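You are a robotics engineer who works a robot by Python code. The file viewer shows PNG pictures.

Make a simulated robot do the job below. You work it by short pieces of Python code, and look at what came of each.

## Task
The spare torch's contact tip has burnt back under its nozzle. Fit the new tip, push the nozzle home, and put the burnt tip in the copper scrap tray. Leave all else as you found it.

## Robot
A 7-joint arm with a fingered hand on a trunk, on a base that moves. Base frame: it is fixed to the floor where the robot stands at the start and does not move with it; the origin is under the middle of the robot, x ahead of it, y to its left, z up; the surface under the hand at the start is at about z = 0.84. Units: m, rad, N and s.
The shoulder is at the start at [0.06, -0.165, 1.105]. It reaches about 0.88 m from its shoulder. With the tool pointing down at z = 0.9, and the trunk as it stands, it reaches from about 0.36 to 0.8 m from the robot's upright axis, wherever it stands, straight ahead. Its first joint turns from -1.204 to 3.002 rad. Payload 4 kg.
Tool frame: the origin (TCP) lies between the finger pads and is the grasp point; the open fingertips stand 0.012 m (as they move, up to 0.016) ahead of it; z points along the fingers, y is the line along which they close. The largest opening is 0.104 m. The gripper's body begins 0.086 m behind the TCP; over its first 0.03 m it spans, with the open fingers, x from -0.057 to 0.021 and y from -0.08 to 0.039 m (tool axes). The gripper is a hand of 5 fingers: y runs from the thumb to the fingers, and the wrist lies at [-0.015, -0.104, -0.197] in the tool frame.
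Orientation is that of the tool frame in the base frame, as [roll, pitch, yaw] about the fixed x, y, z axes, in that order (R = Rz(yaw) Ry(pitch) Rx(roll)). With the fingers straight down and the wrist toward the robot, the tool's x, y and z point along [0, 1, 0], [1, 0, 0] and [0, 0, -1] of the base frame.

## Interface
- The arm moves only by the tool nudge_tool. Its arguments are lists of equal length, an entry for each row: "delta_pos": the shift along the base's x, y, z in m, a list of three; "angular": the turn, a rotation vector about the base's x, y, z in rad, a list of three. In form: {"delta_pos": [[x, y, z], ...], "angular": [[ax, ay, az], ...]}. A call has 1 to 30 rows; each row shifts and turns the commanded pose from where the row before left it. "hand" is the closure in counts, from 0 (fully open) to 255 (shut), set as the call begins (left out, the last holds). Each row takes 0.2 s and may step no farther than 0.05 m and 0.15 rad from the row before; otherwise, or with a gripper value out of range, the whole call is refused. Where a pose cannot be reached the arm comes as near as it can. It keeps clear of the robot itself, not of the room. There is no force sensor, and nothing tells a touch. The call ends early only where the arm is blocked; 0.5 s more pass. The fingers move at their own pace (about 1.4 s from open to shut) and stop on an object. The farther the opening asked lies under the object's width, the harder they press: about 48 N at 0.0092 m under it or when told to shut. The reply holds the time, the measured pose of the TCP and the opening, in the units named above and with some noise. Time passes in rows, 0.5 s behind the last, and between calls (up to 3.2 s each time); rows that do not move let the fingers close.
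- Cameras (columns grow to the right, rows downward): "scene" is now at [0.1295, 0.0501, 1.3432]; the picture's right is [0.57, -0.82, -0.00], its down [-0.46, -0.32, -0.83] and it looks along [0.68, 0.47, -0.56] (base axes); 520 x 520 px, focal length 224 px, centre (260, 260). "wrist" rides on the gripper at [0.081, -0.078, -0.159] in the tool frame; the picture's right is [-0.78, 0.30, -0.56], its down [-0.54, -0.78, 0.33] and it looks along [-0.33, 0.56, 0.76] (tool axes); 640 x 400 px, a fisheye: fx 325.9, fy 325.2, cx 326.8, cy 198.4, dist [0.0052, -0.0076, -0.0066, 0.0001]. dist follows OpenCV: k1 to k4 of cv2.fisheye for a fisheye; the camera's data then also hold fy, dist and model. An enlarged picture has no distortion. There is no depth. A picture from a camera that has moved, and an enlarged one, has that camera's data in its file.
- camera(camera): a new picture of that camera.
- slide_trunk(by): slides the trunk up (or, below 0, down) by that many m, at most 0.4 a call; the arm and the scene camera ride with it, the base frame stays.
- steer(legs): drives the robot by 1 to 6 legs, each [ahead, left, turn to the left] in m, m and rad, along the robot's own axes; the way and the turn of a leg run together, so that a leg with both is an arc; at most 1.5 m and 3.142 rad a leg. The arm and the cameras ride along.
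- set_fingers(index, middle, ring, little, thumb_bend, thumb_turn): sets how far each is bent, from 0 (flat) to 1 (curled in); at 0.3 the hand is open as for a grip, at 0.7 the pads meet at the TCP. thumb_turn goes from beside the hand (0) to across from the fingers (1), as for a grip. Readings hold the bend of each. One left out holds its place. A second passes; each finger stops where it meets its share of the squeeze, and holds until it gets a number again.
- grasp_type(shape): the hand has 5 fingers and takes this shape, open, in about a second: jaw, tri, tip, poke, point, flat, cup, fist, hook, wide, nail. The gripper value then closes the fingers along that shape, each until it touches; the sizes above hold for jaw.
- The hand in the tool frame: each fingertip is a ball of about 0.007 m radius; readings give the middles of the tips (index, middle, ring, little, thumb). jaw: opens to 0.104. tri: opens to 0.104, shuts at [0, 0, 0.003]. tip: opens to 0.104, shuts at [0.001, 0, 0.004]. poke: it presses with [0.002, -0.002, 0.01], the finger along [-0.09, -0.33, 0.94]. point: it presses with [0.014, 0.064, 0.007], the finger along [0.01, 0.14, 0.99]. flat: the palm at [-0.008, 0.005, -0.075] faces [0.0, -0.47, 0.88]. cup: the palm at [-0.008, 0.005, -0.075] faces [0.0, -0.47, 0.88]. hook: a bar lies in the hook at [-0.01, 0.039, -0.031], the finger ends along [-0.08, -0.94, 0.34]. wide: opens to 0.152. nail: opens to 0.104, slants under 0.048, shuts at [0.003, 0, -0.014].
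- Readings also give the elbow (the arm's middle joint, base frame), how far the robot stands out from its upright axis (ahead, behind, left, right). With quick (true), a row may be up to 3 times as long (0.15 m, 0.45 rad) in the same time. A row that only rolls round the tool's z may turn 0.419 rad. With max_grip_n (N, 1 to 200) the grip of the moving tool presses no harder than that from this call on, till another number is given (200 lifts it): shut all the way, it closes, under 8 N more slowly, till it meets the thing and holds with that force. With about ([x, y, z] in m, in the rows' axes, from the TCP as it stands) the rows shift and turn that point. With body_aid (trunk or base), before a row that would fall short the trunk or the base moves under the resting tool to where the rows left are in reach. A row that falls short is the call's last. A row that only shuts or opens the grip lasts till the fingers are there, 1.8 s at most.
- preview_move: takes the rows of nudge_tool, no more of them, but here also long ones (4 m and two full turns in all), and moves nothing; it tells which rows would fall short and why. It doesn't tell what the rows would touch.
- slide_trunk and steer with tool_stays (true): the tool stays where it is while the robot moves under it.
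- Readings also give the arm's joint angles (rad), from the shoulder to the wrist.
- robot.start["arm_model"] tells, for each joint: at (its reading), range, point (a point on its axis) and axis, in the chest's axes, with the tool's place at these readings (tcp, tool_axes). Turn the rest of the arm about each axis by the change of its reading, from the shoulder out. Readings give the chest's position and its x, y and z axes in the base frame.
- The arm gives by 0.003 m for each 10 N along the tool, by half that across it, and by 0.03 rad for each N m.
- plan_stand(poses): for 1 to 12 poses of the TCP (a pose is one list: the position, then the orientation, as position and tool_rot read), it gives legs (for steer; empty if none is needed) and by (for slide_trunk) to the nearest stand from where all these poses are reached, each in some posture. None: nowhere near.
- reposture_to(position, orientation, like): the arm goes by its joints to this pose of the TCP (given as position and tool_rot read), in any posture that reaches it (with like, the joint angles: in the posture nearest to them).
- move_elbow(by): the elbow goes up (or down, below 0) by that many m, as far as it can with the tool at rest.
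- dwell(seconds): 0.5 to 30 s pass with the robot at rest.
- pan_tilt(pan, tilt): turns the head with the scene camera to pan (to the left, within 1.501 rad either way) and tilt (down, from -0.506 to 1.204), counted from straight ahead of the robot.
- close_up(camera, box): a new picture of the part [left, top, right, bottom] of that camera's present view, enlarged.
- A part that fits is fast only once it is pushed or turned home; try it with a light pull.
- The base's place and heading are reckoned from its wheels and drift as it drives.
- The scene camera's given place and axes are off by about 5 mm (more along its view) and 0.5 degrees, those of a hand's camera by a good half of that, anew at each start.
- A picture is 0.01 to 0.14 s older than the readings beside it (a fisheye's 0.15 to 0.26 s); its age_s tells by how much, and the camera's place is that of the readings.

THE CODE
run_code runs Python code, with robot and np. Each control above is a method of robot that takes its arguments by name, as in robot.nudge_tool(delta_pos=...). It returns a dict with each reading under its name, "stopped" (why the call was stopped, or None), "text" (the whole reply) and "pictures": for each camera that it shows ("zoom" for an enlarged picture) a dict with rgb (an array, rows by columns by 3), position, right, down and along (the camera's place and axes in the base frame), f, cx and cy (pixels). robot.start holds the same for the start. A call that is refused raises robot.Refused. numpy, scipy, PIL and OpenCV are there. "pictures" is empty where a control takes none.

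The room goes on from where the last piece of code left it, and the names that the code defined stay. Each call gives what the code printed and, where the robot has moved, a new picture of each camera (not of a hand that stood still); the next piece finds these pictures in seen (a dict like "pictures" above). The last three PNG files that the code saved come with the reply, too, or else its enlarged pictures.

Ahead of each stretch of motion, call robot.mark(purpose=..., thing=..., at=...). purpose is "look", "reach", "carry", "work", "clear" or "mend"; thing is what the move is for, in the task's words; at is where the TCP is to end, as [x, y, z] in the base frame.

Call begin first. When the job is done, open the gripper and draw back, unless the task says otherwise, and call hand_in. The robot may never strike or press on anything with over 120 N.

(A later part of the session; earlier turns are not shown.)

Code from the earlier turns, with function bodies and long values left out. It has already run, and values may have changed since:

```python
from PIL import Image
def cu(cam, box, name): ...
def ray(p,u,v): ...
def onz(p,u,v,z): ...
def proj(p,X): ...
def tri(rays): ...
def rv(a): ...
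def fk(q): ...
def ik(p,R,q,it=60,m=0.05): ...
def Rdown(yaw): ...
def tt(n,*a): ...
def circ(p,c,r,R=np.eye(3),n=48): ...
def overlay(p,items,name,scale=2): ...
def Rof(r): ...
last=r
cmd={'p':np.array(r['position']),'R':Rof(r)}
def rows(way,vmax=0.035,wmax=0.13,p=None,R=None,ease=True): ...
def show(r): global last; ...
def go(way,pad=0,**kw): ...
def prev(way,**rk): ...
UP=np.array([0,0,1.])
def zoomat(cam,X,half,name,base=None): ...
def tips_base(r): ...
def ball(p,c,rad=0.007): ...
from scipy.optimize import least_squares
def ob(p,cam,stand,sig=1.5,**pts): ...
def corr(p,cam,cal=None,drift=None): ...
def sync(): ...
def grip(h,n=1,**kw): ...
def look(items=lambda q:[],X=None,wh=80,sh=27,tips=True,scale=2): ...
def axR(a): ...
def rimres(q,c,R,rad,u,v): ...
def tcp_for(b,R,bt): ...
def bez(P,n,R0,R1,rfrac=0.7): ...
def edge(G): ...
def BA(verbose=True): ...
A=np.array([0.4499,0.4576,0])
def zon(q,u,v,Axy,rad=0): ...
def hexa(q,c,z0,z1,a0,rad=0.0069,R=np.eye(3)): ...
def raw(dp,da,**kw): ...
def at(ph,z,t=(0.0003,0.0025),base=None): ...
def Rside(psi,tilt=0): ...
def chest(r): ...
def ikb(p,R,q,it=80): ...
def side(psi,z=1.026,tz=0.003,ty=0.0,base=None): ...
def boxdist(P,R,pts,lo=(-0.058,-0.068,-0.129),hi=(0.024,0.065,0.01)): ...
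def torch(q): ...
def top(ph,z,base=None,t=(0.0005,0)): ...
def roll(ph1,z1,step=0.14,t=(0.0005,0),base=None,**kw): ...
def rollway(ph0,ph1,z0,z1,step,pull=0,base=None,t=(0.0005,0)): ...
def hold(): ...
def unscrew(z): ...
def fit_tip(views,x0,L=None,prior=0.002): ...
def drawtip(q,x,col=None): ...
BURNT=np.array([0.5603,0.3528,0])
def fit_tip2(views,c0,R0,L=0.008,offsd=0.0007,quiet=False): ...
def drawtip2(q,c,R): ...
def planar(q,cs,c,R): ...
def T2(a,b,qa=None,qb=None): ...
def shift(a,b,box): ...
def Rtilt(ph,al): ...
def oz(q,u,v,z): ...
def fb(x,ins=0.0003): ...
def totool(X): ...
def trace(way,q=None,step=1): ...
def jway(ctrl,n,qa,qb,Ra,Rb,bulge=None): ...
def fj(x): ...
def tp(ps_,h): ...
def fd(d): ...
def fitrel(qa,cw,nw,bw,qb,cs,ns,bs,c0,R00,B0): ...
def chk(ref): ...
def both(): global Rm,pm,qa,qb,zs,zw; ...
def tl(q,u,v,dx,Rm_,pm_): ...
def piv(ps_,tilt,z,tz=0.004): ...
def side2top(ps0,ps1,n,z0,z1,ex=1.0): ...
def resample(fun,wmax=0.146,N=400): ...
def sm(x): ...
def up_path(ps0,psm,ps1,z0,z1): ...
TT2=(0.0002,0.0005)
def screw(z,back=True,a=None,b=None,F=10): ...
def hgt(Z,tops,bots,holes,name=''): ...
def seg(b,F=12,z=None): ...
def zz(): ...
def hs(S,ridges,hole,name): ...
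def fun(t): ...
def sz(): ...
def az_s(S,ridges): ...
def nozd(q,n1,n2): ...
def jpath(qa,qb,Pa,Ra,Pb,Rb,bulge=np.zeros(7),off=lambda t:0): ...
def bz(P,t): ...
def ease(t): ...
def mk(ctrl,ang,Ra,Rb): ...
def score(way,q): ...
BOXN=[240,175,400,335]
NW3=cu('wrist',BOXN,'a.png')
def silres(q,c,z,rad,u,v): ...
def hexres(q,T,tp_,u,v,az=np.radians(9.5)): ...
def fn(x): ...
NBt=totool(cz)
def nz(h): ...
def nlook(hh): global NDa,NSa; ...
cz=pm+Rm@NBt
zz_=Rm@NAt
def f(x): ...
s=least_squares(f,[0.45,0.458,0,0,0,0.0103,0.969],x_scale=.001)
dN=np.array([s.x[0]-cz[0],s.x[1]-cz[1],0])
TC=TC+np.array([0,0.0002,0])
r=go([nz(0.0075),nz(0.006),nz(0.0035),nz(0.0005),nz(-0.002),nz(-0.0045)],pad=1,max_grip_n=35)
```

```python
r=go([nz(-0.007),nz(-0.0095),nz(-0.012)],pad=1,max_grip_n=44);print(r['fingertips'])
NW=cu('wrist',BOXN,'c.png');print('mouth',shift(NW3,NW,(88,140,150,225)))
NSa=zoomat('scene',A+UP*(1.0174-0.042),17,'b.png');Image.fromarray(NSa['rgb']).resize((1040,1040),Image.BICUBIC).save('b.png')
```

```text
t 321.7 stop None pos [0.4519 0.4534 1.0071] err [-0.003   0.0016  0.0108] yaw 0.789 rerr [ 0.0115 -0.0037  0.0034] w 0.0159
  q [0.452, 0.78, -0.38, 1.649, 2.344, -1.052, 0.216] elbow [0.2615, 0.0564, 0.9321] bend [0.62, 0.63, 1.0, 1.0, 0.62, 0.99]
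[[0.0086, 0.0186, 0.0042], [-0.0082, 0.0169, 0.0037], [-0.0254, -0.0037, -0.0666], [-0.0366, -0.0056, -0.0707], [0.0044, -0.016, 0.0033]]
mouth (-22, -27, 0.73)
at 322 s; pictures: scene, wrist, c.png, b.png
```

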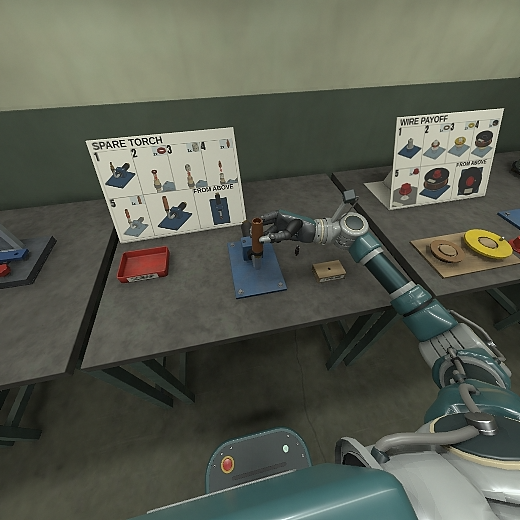

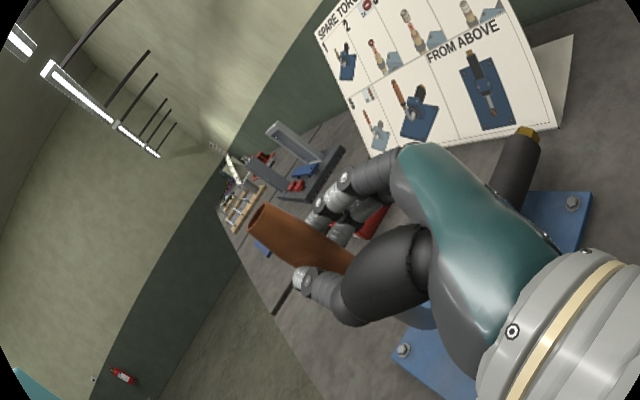

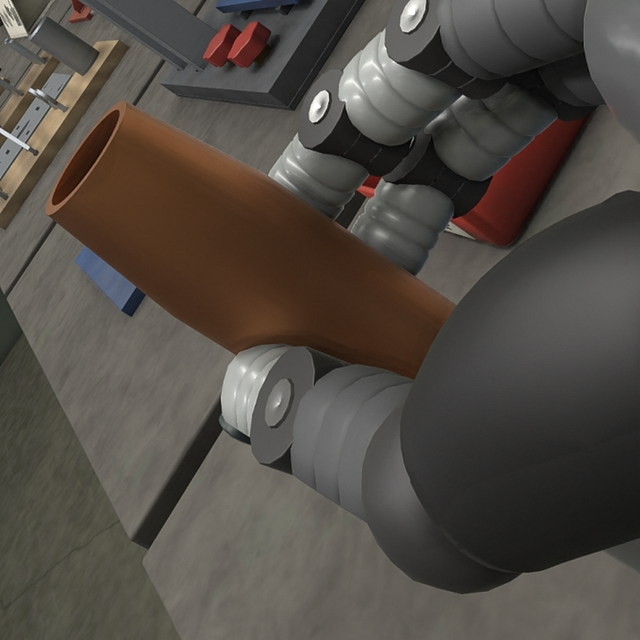

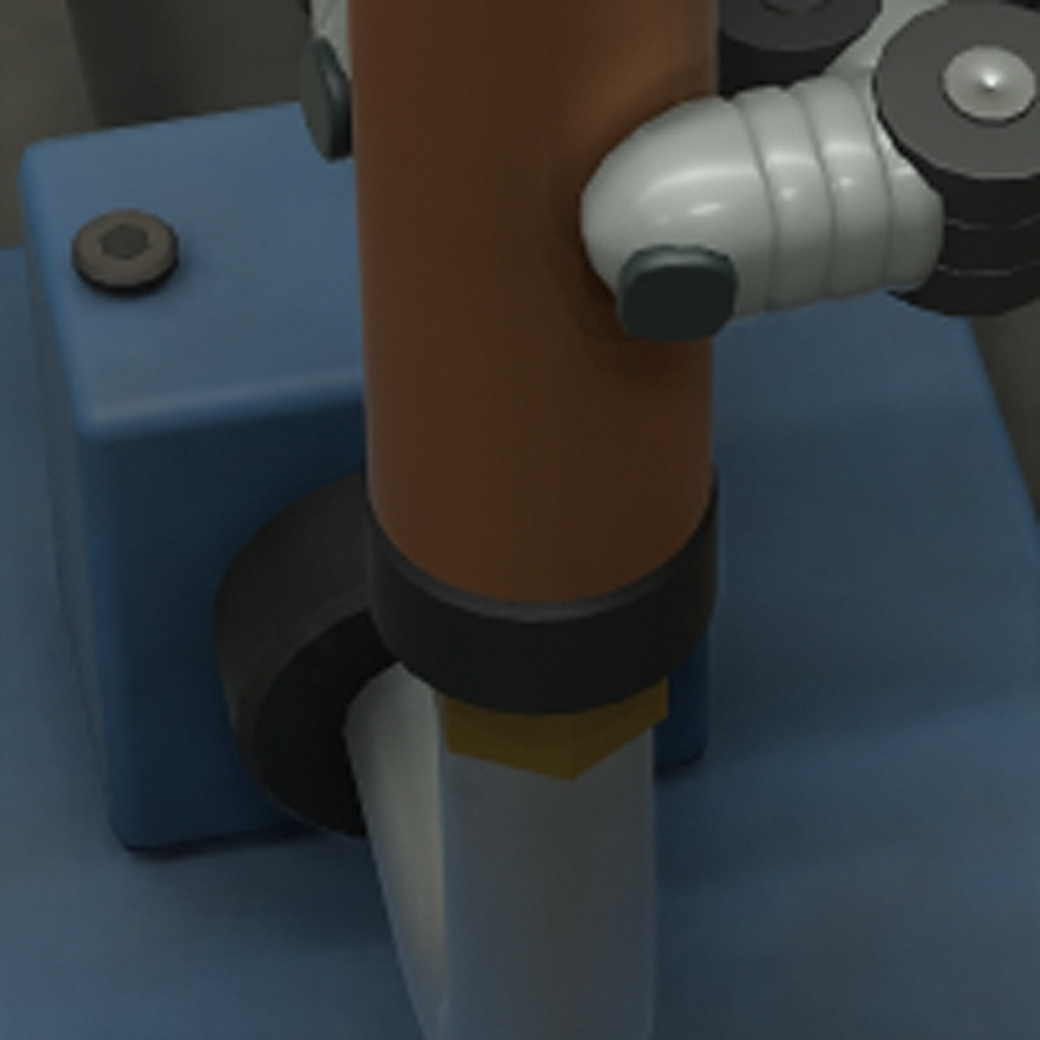

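```python
HOME=NSa
r=go([nz(-0.006),nz(-0.002),nz(0.0003)],pad=1,max_grip_n=30);print(r['fingertips'])
NW=cu('wrist',BOXN,'c.png');print('mouth',shift(NW3,NW,(88,140,150,225)))
NSa=zoomat('scene',A+UP*(1.0174-0.042),17,'b.png');Image.fromarray(NSa['rgb']).resize((1040,1040),Image.BICUBIC).save('b.png')
print('rim',shift(HOME,NSa,(215,280,325,306)),'nut',shift(HOME,NSa,(215,340,345,400)))
```

```text
t 322.9 stop None pos [0.4517 0.4526 1.011 ] err [-0.0032  0.0008  0.0024] yaw 0.787 rerr [-0.0039 -0.0016  0.0013] w 0.016
  q [0.468, 0.805, -0.4, 1.667, 2.353, -1.037, 0.237] elbow [0.2645, 0.0544, 0.9385] bend [0.62, 0.63, 1.0, 1.0, 0.62, 1.0]
[[0.0096, 0.0169, 0.0041], [-0.0104, 0.0171, 0.0037], [-0.0254, -0.0037, -0.0666], [-0.0366, -0.0056, -0.0707], [-0.0012, -0.0171, 0.002]]
mouth (-1, 8, 0.754)
rim (-3, 3, 0.978) nut (-2, 3, 0.994)
at 323 s; pictures: scene, wrist, c.png, b.png
```

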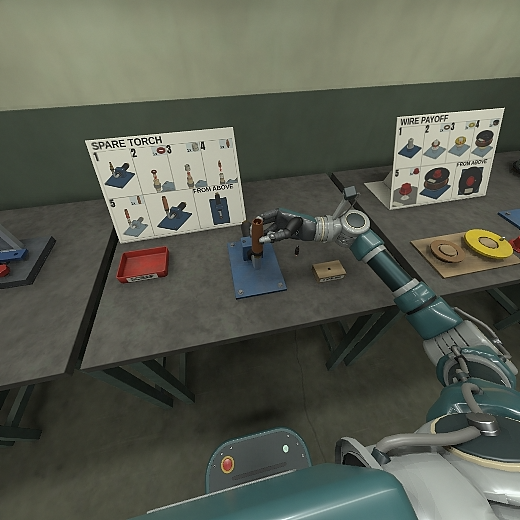

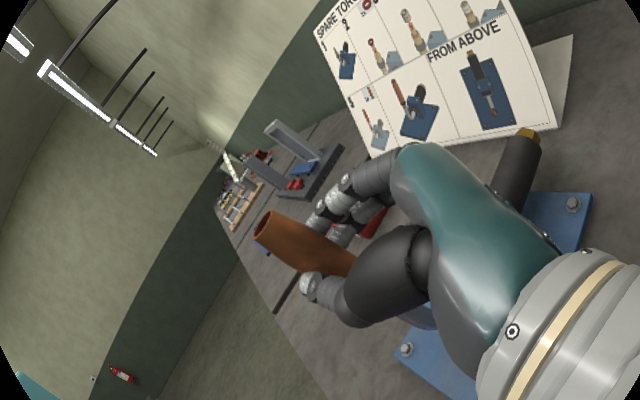

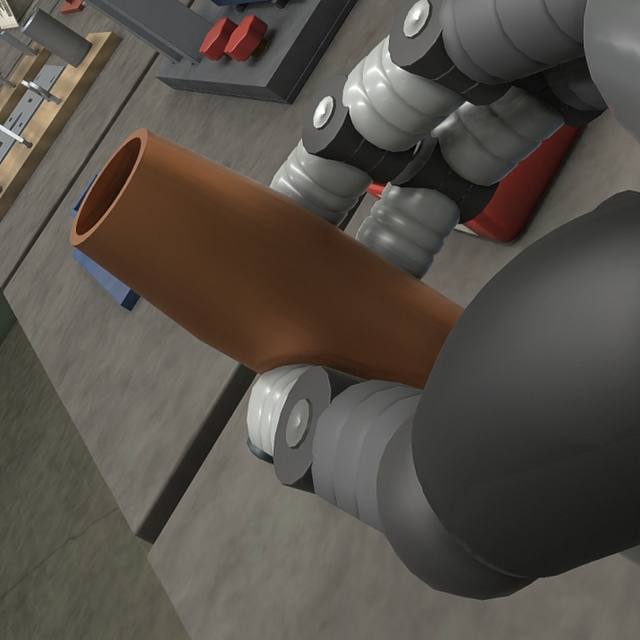

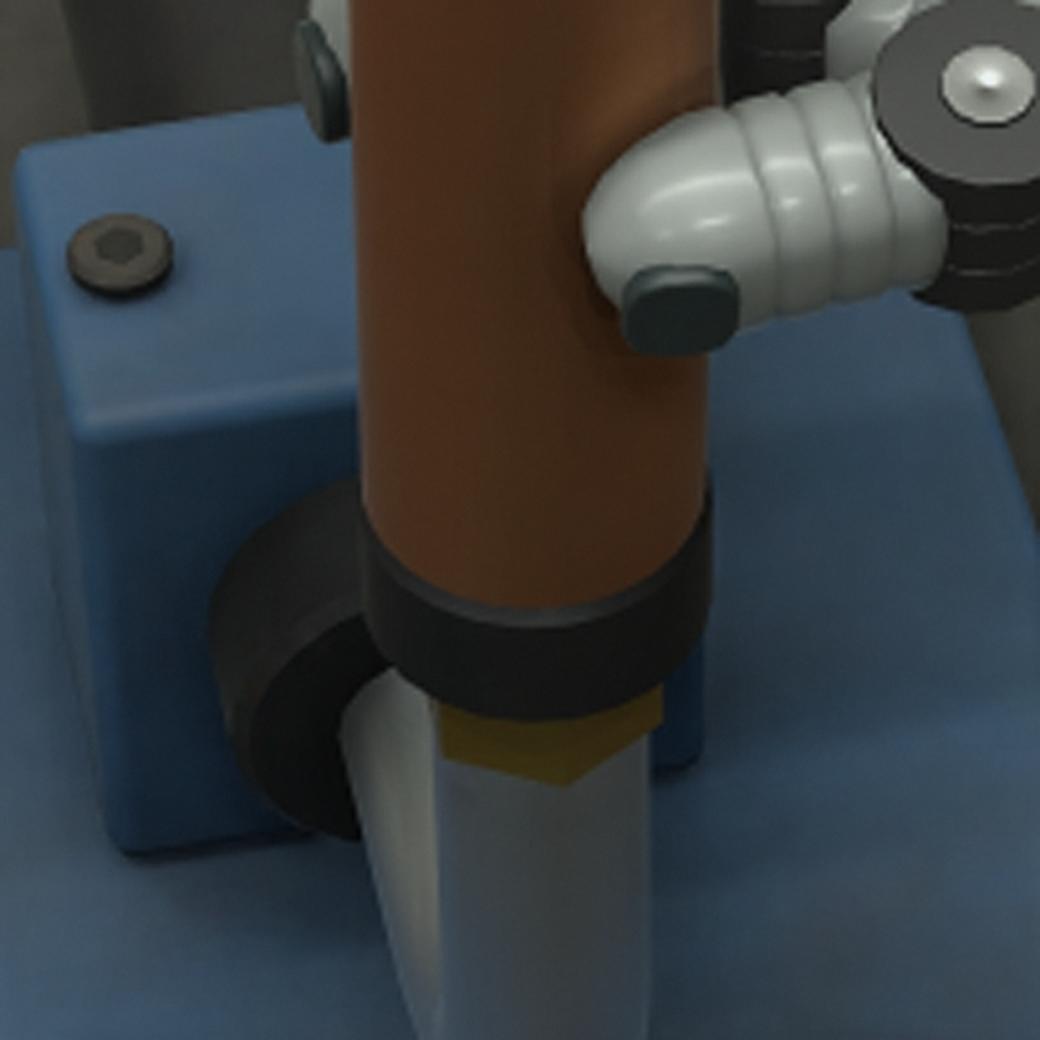

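```python
CR=np.array(last['chest axes']).T;Cp=np.array(last['chest position']);qa_=np.array(last['joint angles'])
print(BURNT)
BT=np.array([BURNT[0],BURNT[1],0.]);phb=np.radians(49.5)
preB=top(phb,0.925,BT,TT2)[0]
p0=cmd['p'].copy();zt=cmd['R'][:,2]
ctrlB=[p0,p0-zt*0.08+UP*0.005,preB+UP*0.06,preB]
wayB=resample(mk(ctrlB,[(135,0),(136,15),(139,70),(139.5,90)],cmd['R'],Rdown(phb)),wmax=0.14);print(len(wayB),score(wayB,qa_))
TP=np.array([A+UP*z for z in np.arange(0.9,1.055,0.003)])
HB=np.array([[0.009,0.037,0.003],[-0.009,0.037,0.003],[0,0.042,-0.015],[0,-0.037,0.003],[0,-0.045,-0.018],[-0.025,0.0,-0.04],[-0.04,0.0,-0.045],[0.081,-0.078,-0.159]])
print('clear',np.round([np.linalg.norm((P+HB@R.T)[:,None]-TP[None],axis=2).min() for P,R,_ in wayB],3))
gB=top(phb,0.859,BT,TT2);qg=score(wayB+[gB],qa_)[2];print(np.round(qg,2))
TR=zoomat('scene',np.array([0.465,0.80,0.85]),40,'b.png');Image.fromarray(TR['rgb']).resize((1040,1040),Image.BICUBIC).save('b.png')
for ph in (50,80,110):
    tg=top(np.radians(ph),0.868,np.array([0.465,0.80,0]),TT2)
    c_=[gB[0],gB[0]+UP*0.17,np.array([0.57,0.58,1.06]),tg[0]+UP*0.13,tg[0]]
    w=resample(mk(c_,[(139.5,90),(ph+90,90)],gB[1],tg[1]),wmax=0.14)
    q=qg;dm=9
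    for P,R,_ in w:
        q,ok=ikb(P,R,q);J=fk(q)[2]@CR.T+Cp
        seg_=np.vstack([np.linspace(J[1],J[3],8),np.linspace(J[3],J[5],8),np.linspace(J[5],P,8),[P+R@np.array([0.081,-0.078,-0.159])]])
        dm=min(dm,np.linalg.norm(seg_[:,None]-TP[None],axis=2).min())
    print(ph,len(w),ok,np.round(q,2),'arm to torch %.3f'%dm)
    dp,da,_,_=rows(wayB[1::2]+[wayB[-1],gB+(0.2,)]+[x[:2]+(0.2,) for x in w[1::2]+[w[-1]]],wmax=0.5,vmax=0.2);print(len(dp),robot.preview_move(delta_pos=dp,angular=da)['text'][:250])
```

```text
[0.5603 0.3528 0.    ]
12 (np.float64(0.14531526930542293), np.float64(0.564213509939814), array([ 0.9314,  1.0387, -0.8047,  1.8123,  1.2499, -1.1851,  0.0958]))
clear [0.043 0.055 0.07  0.084 0.098 0.11  0.121 0.13  0.137 0.142 0.136 0.116]
[ 0.81  1.03 -0.84  1.78  1.18 -1.05  0.07]
50 16 True [ 1.23 -0.11 -1.28  1.07  0.76 -1.14  0.63] arm to torch 0.074
17 every row is in reach
fingertips at the last pose, as now bent (base frame): [[0.467, 0.82, 0.868], [0.482, 0.808, 0.868], [0.48, 0.782, 0.938], [0.488, 0.773, 0.943], [0.453, 0.788, 0.869]]
80 16 True [ 1.23 -0.1  -1.19  0.92  1.14 -1.04 -0.15] arm to torch 0.062
17 every row is in reach
fingertips at the last pose, as now bent (base frame): [[0.457, 0.82, 0.868], [0.476, 0.816, 0.868], [0.487, 0.793, 0.938], [0.498, 0.789, 0.943], [0.461, 0.784, 0.869]]
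110 16 True [ 1.33 -0.29 -1.11  0.42  1.54 -1.2  -1.04] arm to torch 0.063
17 every row is in reach
fingertips at the last pose, as now bent (base frame): [[0.449, 0.814, 0.868], [0.467, 0.821, 0.868], [0.488, 0.806, 0.938], [0.5, 0.809, 0.943], [0.47, 0.786, 0.869]]
at 323 s; pictures: scene, wrist, b.png
```

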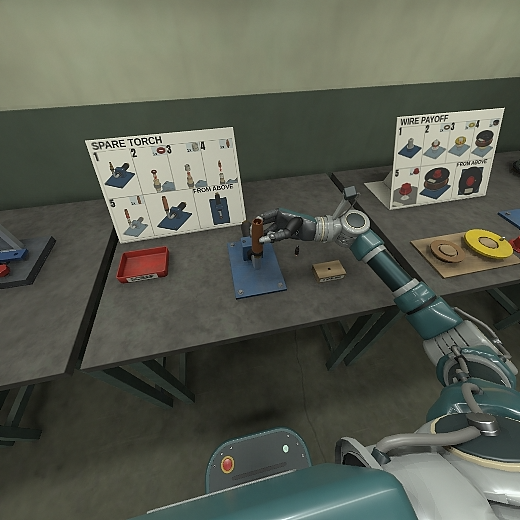

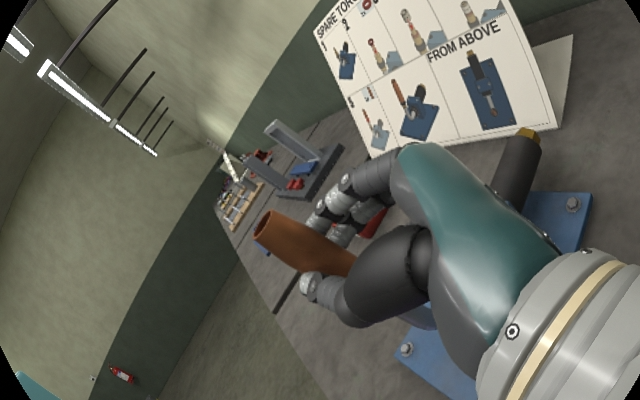

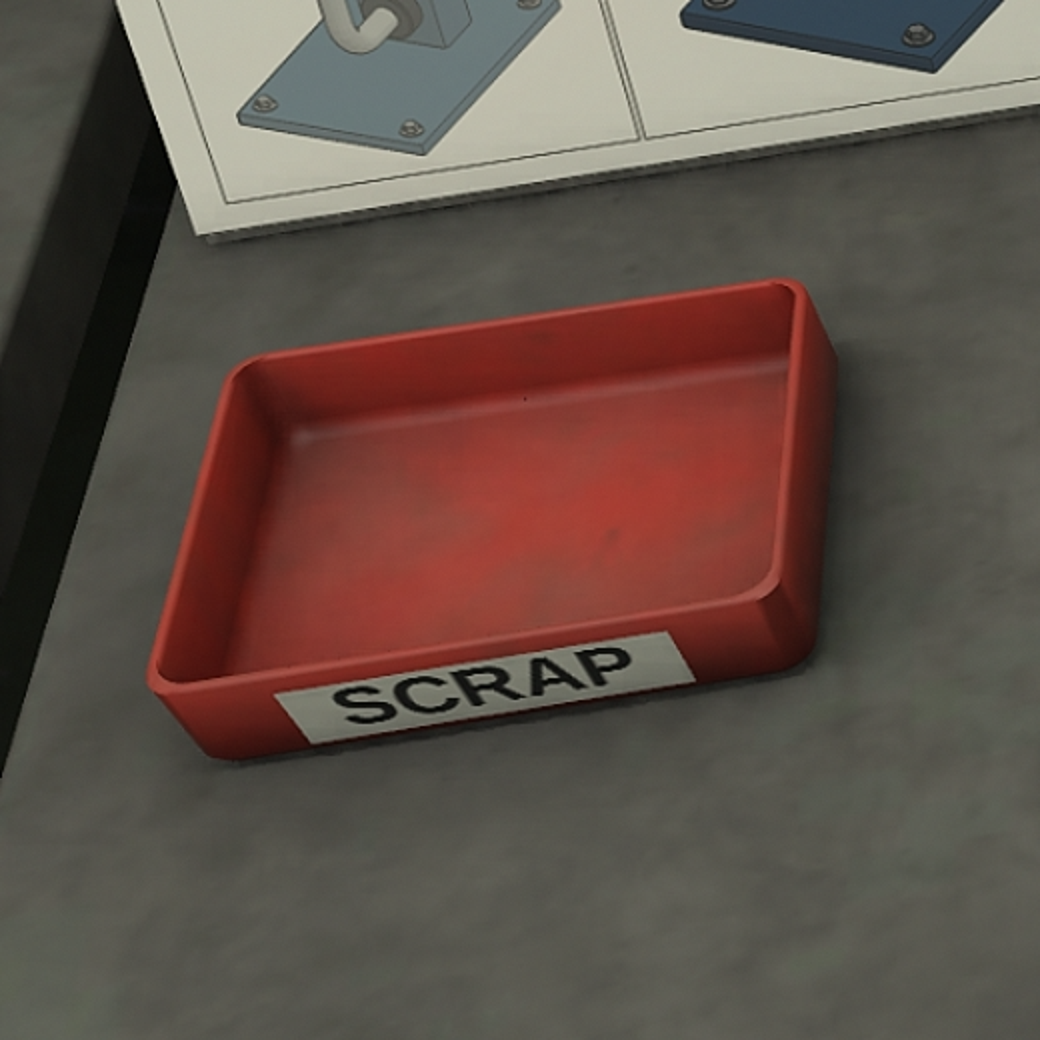

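```python
robot.mark(purpose='clear',thing='nozzle',at=[float(v) for v in nz(-0.003)[0]])
r=go([nz(-0.003)]*4,hand=105);print(r['fingertips'])
if r['width']<0.035:
    r=go(hold());
assert r['width']>0.033
robot.mark(purpose='reach',thing='burnt tip',at=[float(v) for v in gB[0]])
r=go(wayB,wmax=0.149)
r=robot.grasp_type(shape='tip');show(r)
NOZDONE=zoomat('scene',A+UP*1.005,30,'c.png')
pw,ps=look(lambda q: hexa(q,BT,0.8487,0.8656,np.radians(49.5)),X=BT+UP*0.86,wh=40,sh=16,tips=False)
```

```text
t 324.2 stop None pos [0.4543 0.4536 1.0086] err [-0.0006  0.0018  0.0033] yaw 0.790 rerr [ 0.001  -0.0052  0.0043] w 0.0586
  q [0.464, 0.798, -0.398, 1.658, 2.353, -1.042, 0.225] elbow [0.2644, 0.0566, 0.9371] bend [0.46, 0.46, 0.98, 0.98, 0.49, 1.0]
[[0.009, 0.0379, 0.0034], [-0.0096, 0.0385, 0.0046], [-0.025, -0.0061, -0.0595], [-0.0364, -0.0086, -0.0647], [0.0007, -0.038, 0.004]]
t 327.0 stop None pos [0.5579 0.3555 0.9301] err [-0.0022  0.0032  0.0051] yaw 0.866 rerr [-0.0034  0.0016  0.0023] w 0.0619
  q [0.915, 1.019, -0.761, 1.833, 1.23, -1.225, 0.11] elbow [0.3105, 0.0248, 1.0403] bend [0.46, 0.46, 0.95, 0.96, 0.46, 1.0]
t 327.9 stop None pos [0.5578 0.3552 0.93  ] err [-0.0023  0.0029  0.005 ] yaw 0.866 rerr [-0.0021  0.0031  0.0023] w 0.098
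  q [0.915, 1.019, -0.759, 1.833, 1.232, -1.225, 0.11] elbow [0.3105, 0.0248, 1.0403] bend [0.31, 0.9, 0.95, 0.96, 0.33, 0.97]
at 330 s; pictures: scene, wrist, c.png, a.png, b.png
```

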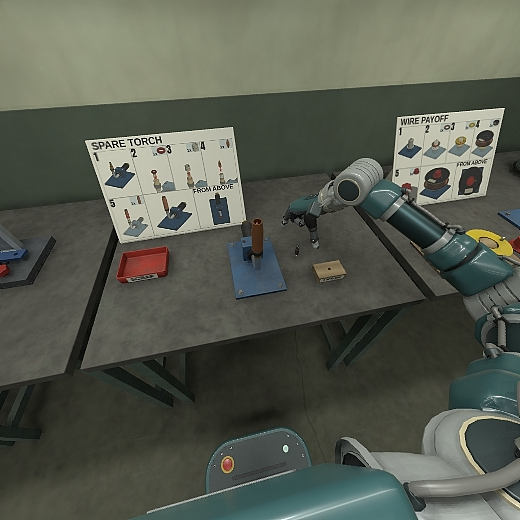

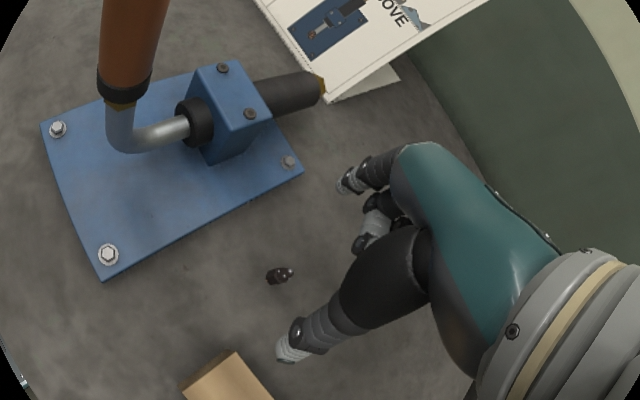

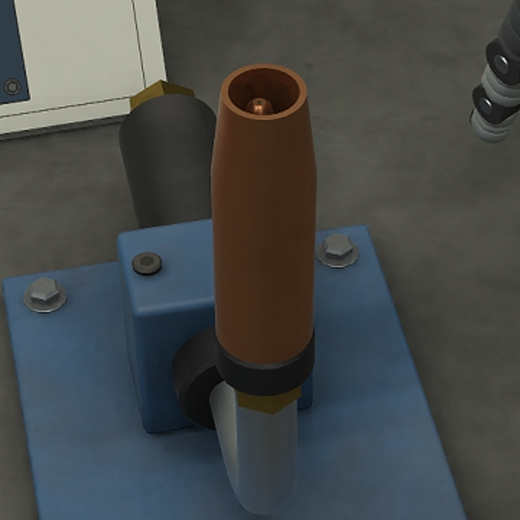

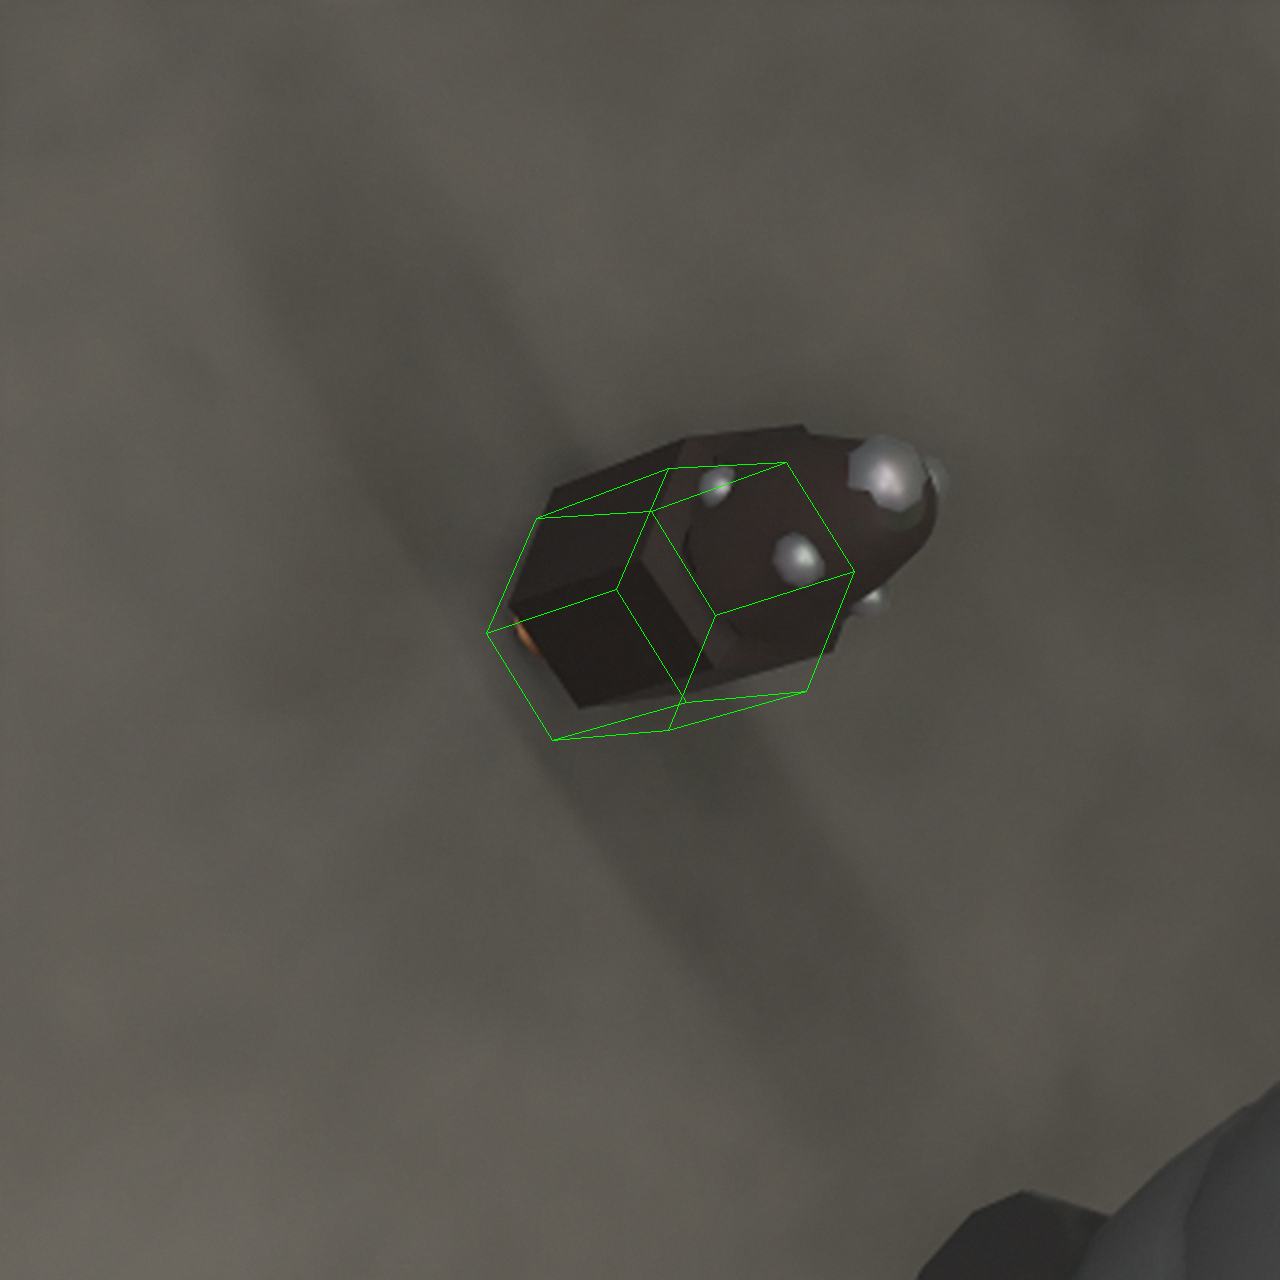

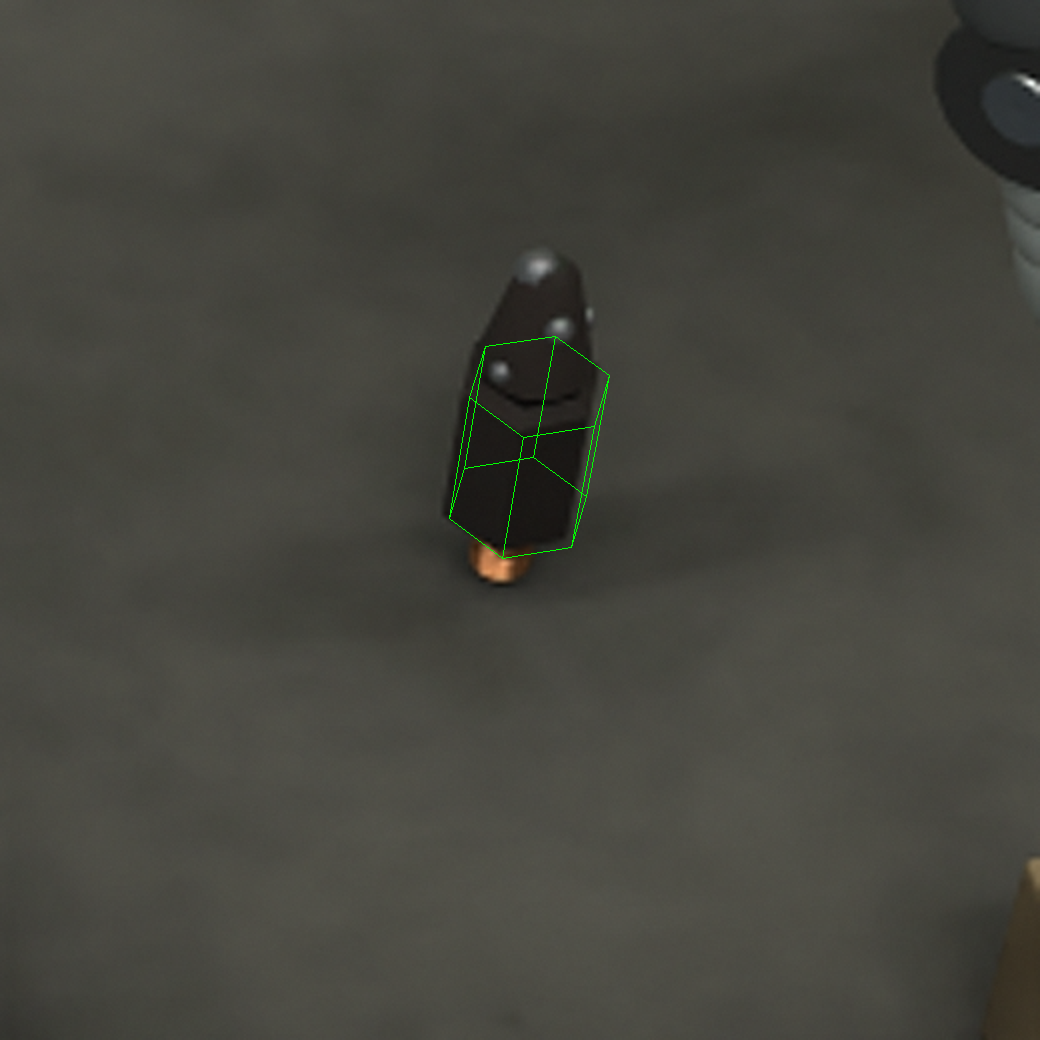

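```python
qw=corr(pw,'w')
def fitB(q,pts,B0,az0):
    def f(x): return np.concatenate([hexres(q,np.array([x[0],x[1],0.8487]),tp_,u,v,x[2]) for tp_,u,v in pts])
    s=least_squares(f,[B0[0],B0[1],az0],x_scale=[.001,.001,.03]);print(s.x[:2],np.degrees(s.x[2]),np.round(s.fun,1));return np.array([s.x[0],s.x[1],0]),s.x[2]
BT2,azb=fitB(qw,[(1,685,438),(1,802,425),(1,640,557),(1,712,666),(1,833,651),(0,555,489),(0,509,604),(0,579,708)],BT+np.array([0.001,0.0015,0]),phb)
e=np.array(last['position'])-cmd['p']
tg,Rb_=top(azb,0.8612,BT2,(0.0003,-0.0003));tg=tg-e
p0=cmd['p'].copy()
r=go([(p0+(tg-p0)*np.array([min(1,2*f),min(1,2*f),f]),Rb_) for f in (0.12,0.35,0.6,0.82,0.95,1.0)],pad=1,hand=182,max_grip_n=8);print(r['fingertips'])
pw,ps=look(lambda q: hexa(q,BT2,0.8487,0.8656,azb),X=BT2+UP*0.86,wh=55,sh=16,tips=True)
```

```text
[0.562  0.3543] 52.05869446049382 [ 0.4 -0.6  0.2 -0.1 -0.1  0.7  0.9  0.8 -0.7  0.3 -0.4 -0.7 -0.3 -0.1
 -0.  -0.3]
t 333.4 stop None pos [0.5637 0.3528 0.859 ] err [-0.0011  0.0014  0.0028] yaw 0.909 rerr [0.0012 0.0041 0.0006] w 0.0286
  q [0.791, 1.002, -0.791, 1.763, 1.199, -1.077, 0.002] elbow [0.2972, 0.026, 1.0179] bend [0.6, 0.93, 0.95, 0.96, 0.58, 1.0]
[[0.0006, 0.0199, 0.0045], [-0.0086, -0.004, -0.046], [-0.0257, -0.0072, -0.0555], [-0.0353, -0.0083, -0.0613], [0.0004, -0.0233, 0.0029]]
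at 333 s; pictures: scene, wrist, a.png, b.png
```

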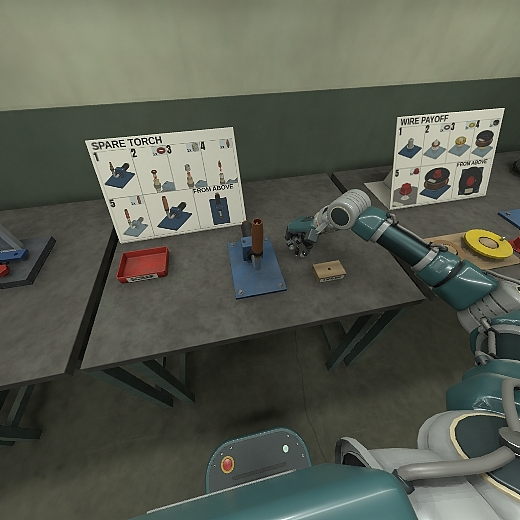

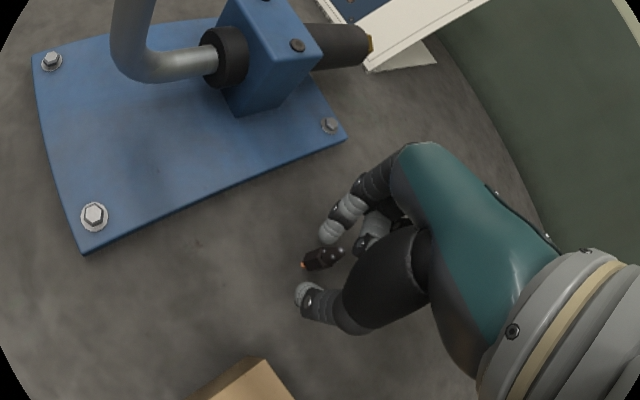

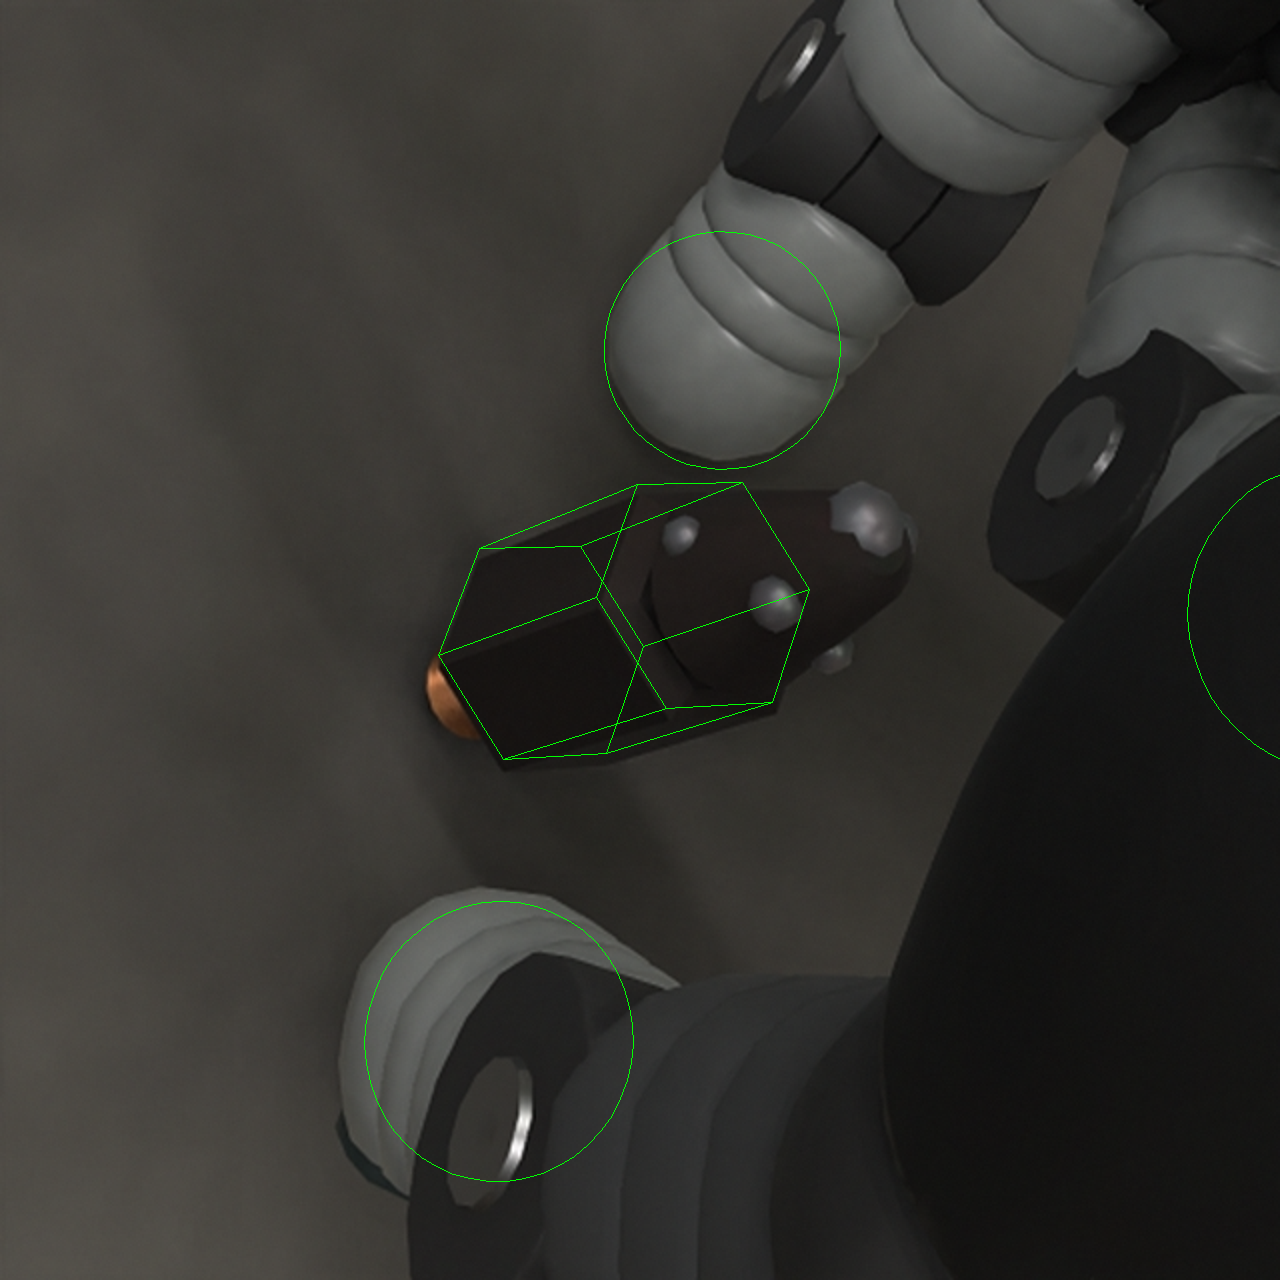

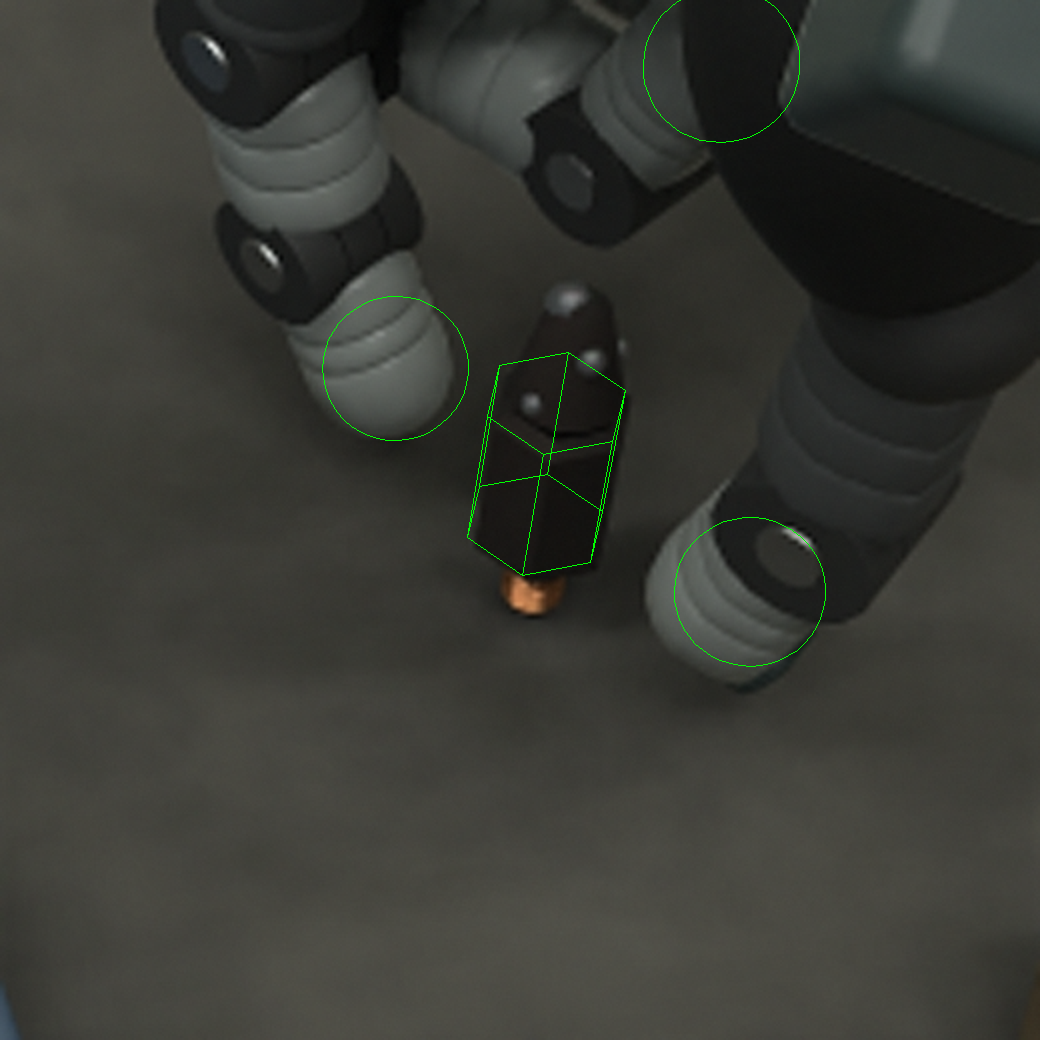

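```python
import inspect
o=look(wh=60,sh=22)
print(BT2, TP if 'TP' in globals() else None)
```

```text
[0.562  0.3543 0.    ] [[0.4499 0.4576 0.9   ]
 [0.4499 0.4576 0.903 ]
 [0.4499 0.4576 0.906 ]
 [0.4499 0.4576 0.909 ]
 [0.4499 0.4576 0.912 ]
 [0.4499 0.4576 0.915 ]
 [0.4499 0.4576 0.918 ]
 [0.4499 0.4576 0.921 ]
 [0.4499 0.4576 0.924 ]
 [0.4499 0.4576 0.927 ]
 [0.4499 0.4576 0.93  ]
 [0.4499 0.4576 0.933 ]
 [0.4499 0.4576 0.936 ]
 [0.4499 0.4576 0.939 ]
 [0.4499 0.4576 0.942 ]
 [0.4499 0.4576 0.945 ]
 [0.4499 0.4576 0.948 ]
 [0.4499 0.4576 0.951 ]
 [0.4499 0.4576 0.954 ]
 [0.4499 0.4576 0.957 ]
 [0.4499 0.4576 0.96  ]
 [0.4499 0.4576 0.963 ]
 [0.4499 0.4576 0.966 ]
 [0.4499 0.4576 0.969 ]
 [0.4499 0.4576 0.972 ]
 [0.4499 0.4576 0.975 ]
 [0.4499 0.4576 0.978 ]
 [0.4499 0.4576 0.981 ]
 [0.4499 0.4576 0.984 ]
 [0.4499 0.4576 0.987 ]
 [0.4499 0.4576 0.99  ]
 [0.4499 0.4576 0.993 ]
 [0.4499 0.4576 0.996 ]
 [0.4499 0.4576 0.999 ]
 [0.4499 0.4576 1.002 ]
 [0.4499 0.4576 1.005 ]
 [0.4499 0.4576 1.008 ]
 [0.4499 0.4576 1.011 ]
 [0.4499 0.4576 1.014 ]
 [0.4499 0.4576 1.017 ]
 [0.4499 0.4576 1.02  ]
 [0.4499 0.4576 1.023 ]
 [0.4499 0.4576 1.026 ]
 [0.4499 0.4576 1.029 ]
 [0.4499 0.4576 1.032 ]
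 [0.4499 0.4576 1.035 ]
 [0.4499 0.4576 1.038 ]
 [0.4499 0.4576 1.041 ]
 [0.4499 0.4576 1.044 ]
 [0.4499 0.4576 1.047 ]
 [0.4499 0.4576 1.05  ]
 [0.4499 0.4576 1.053 ]]
at 333 s; pictures: a.png, b.png
```

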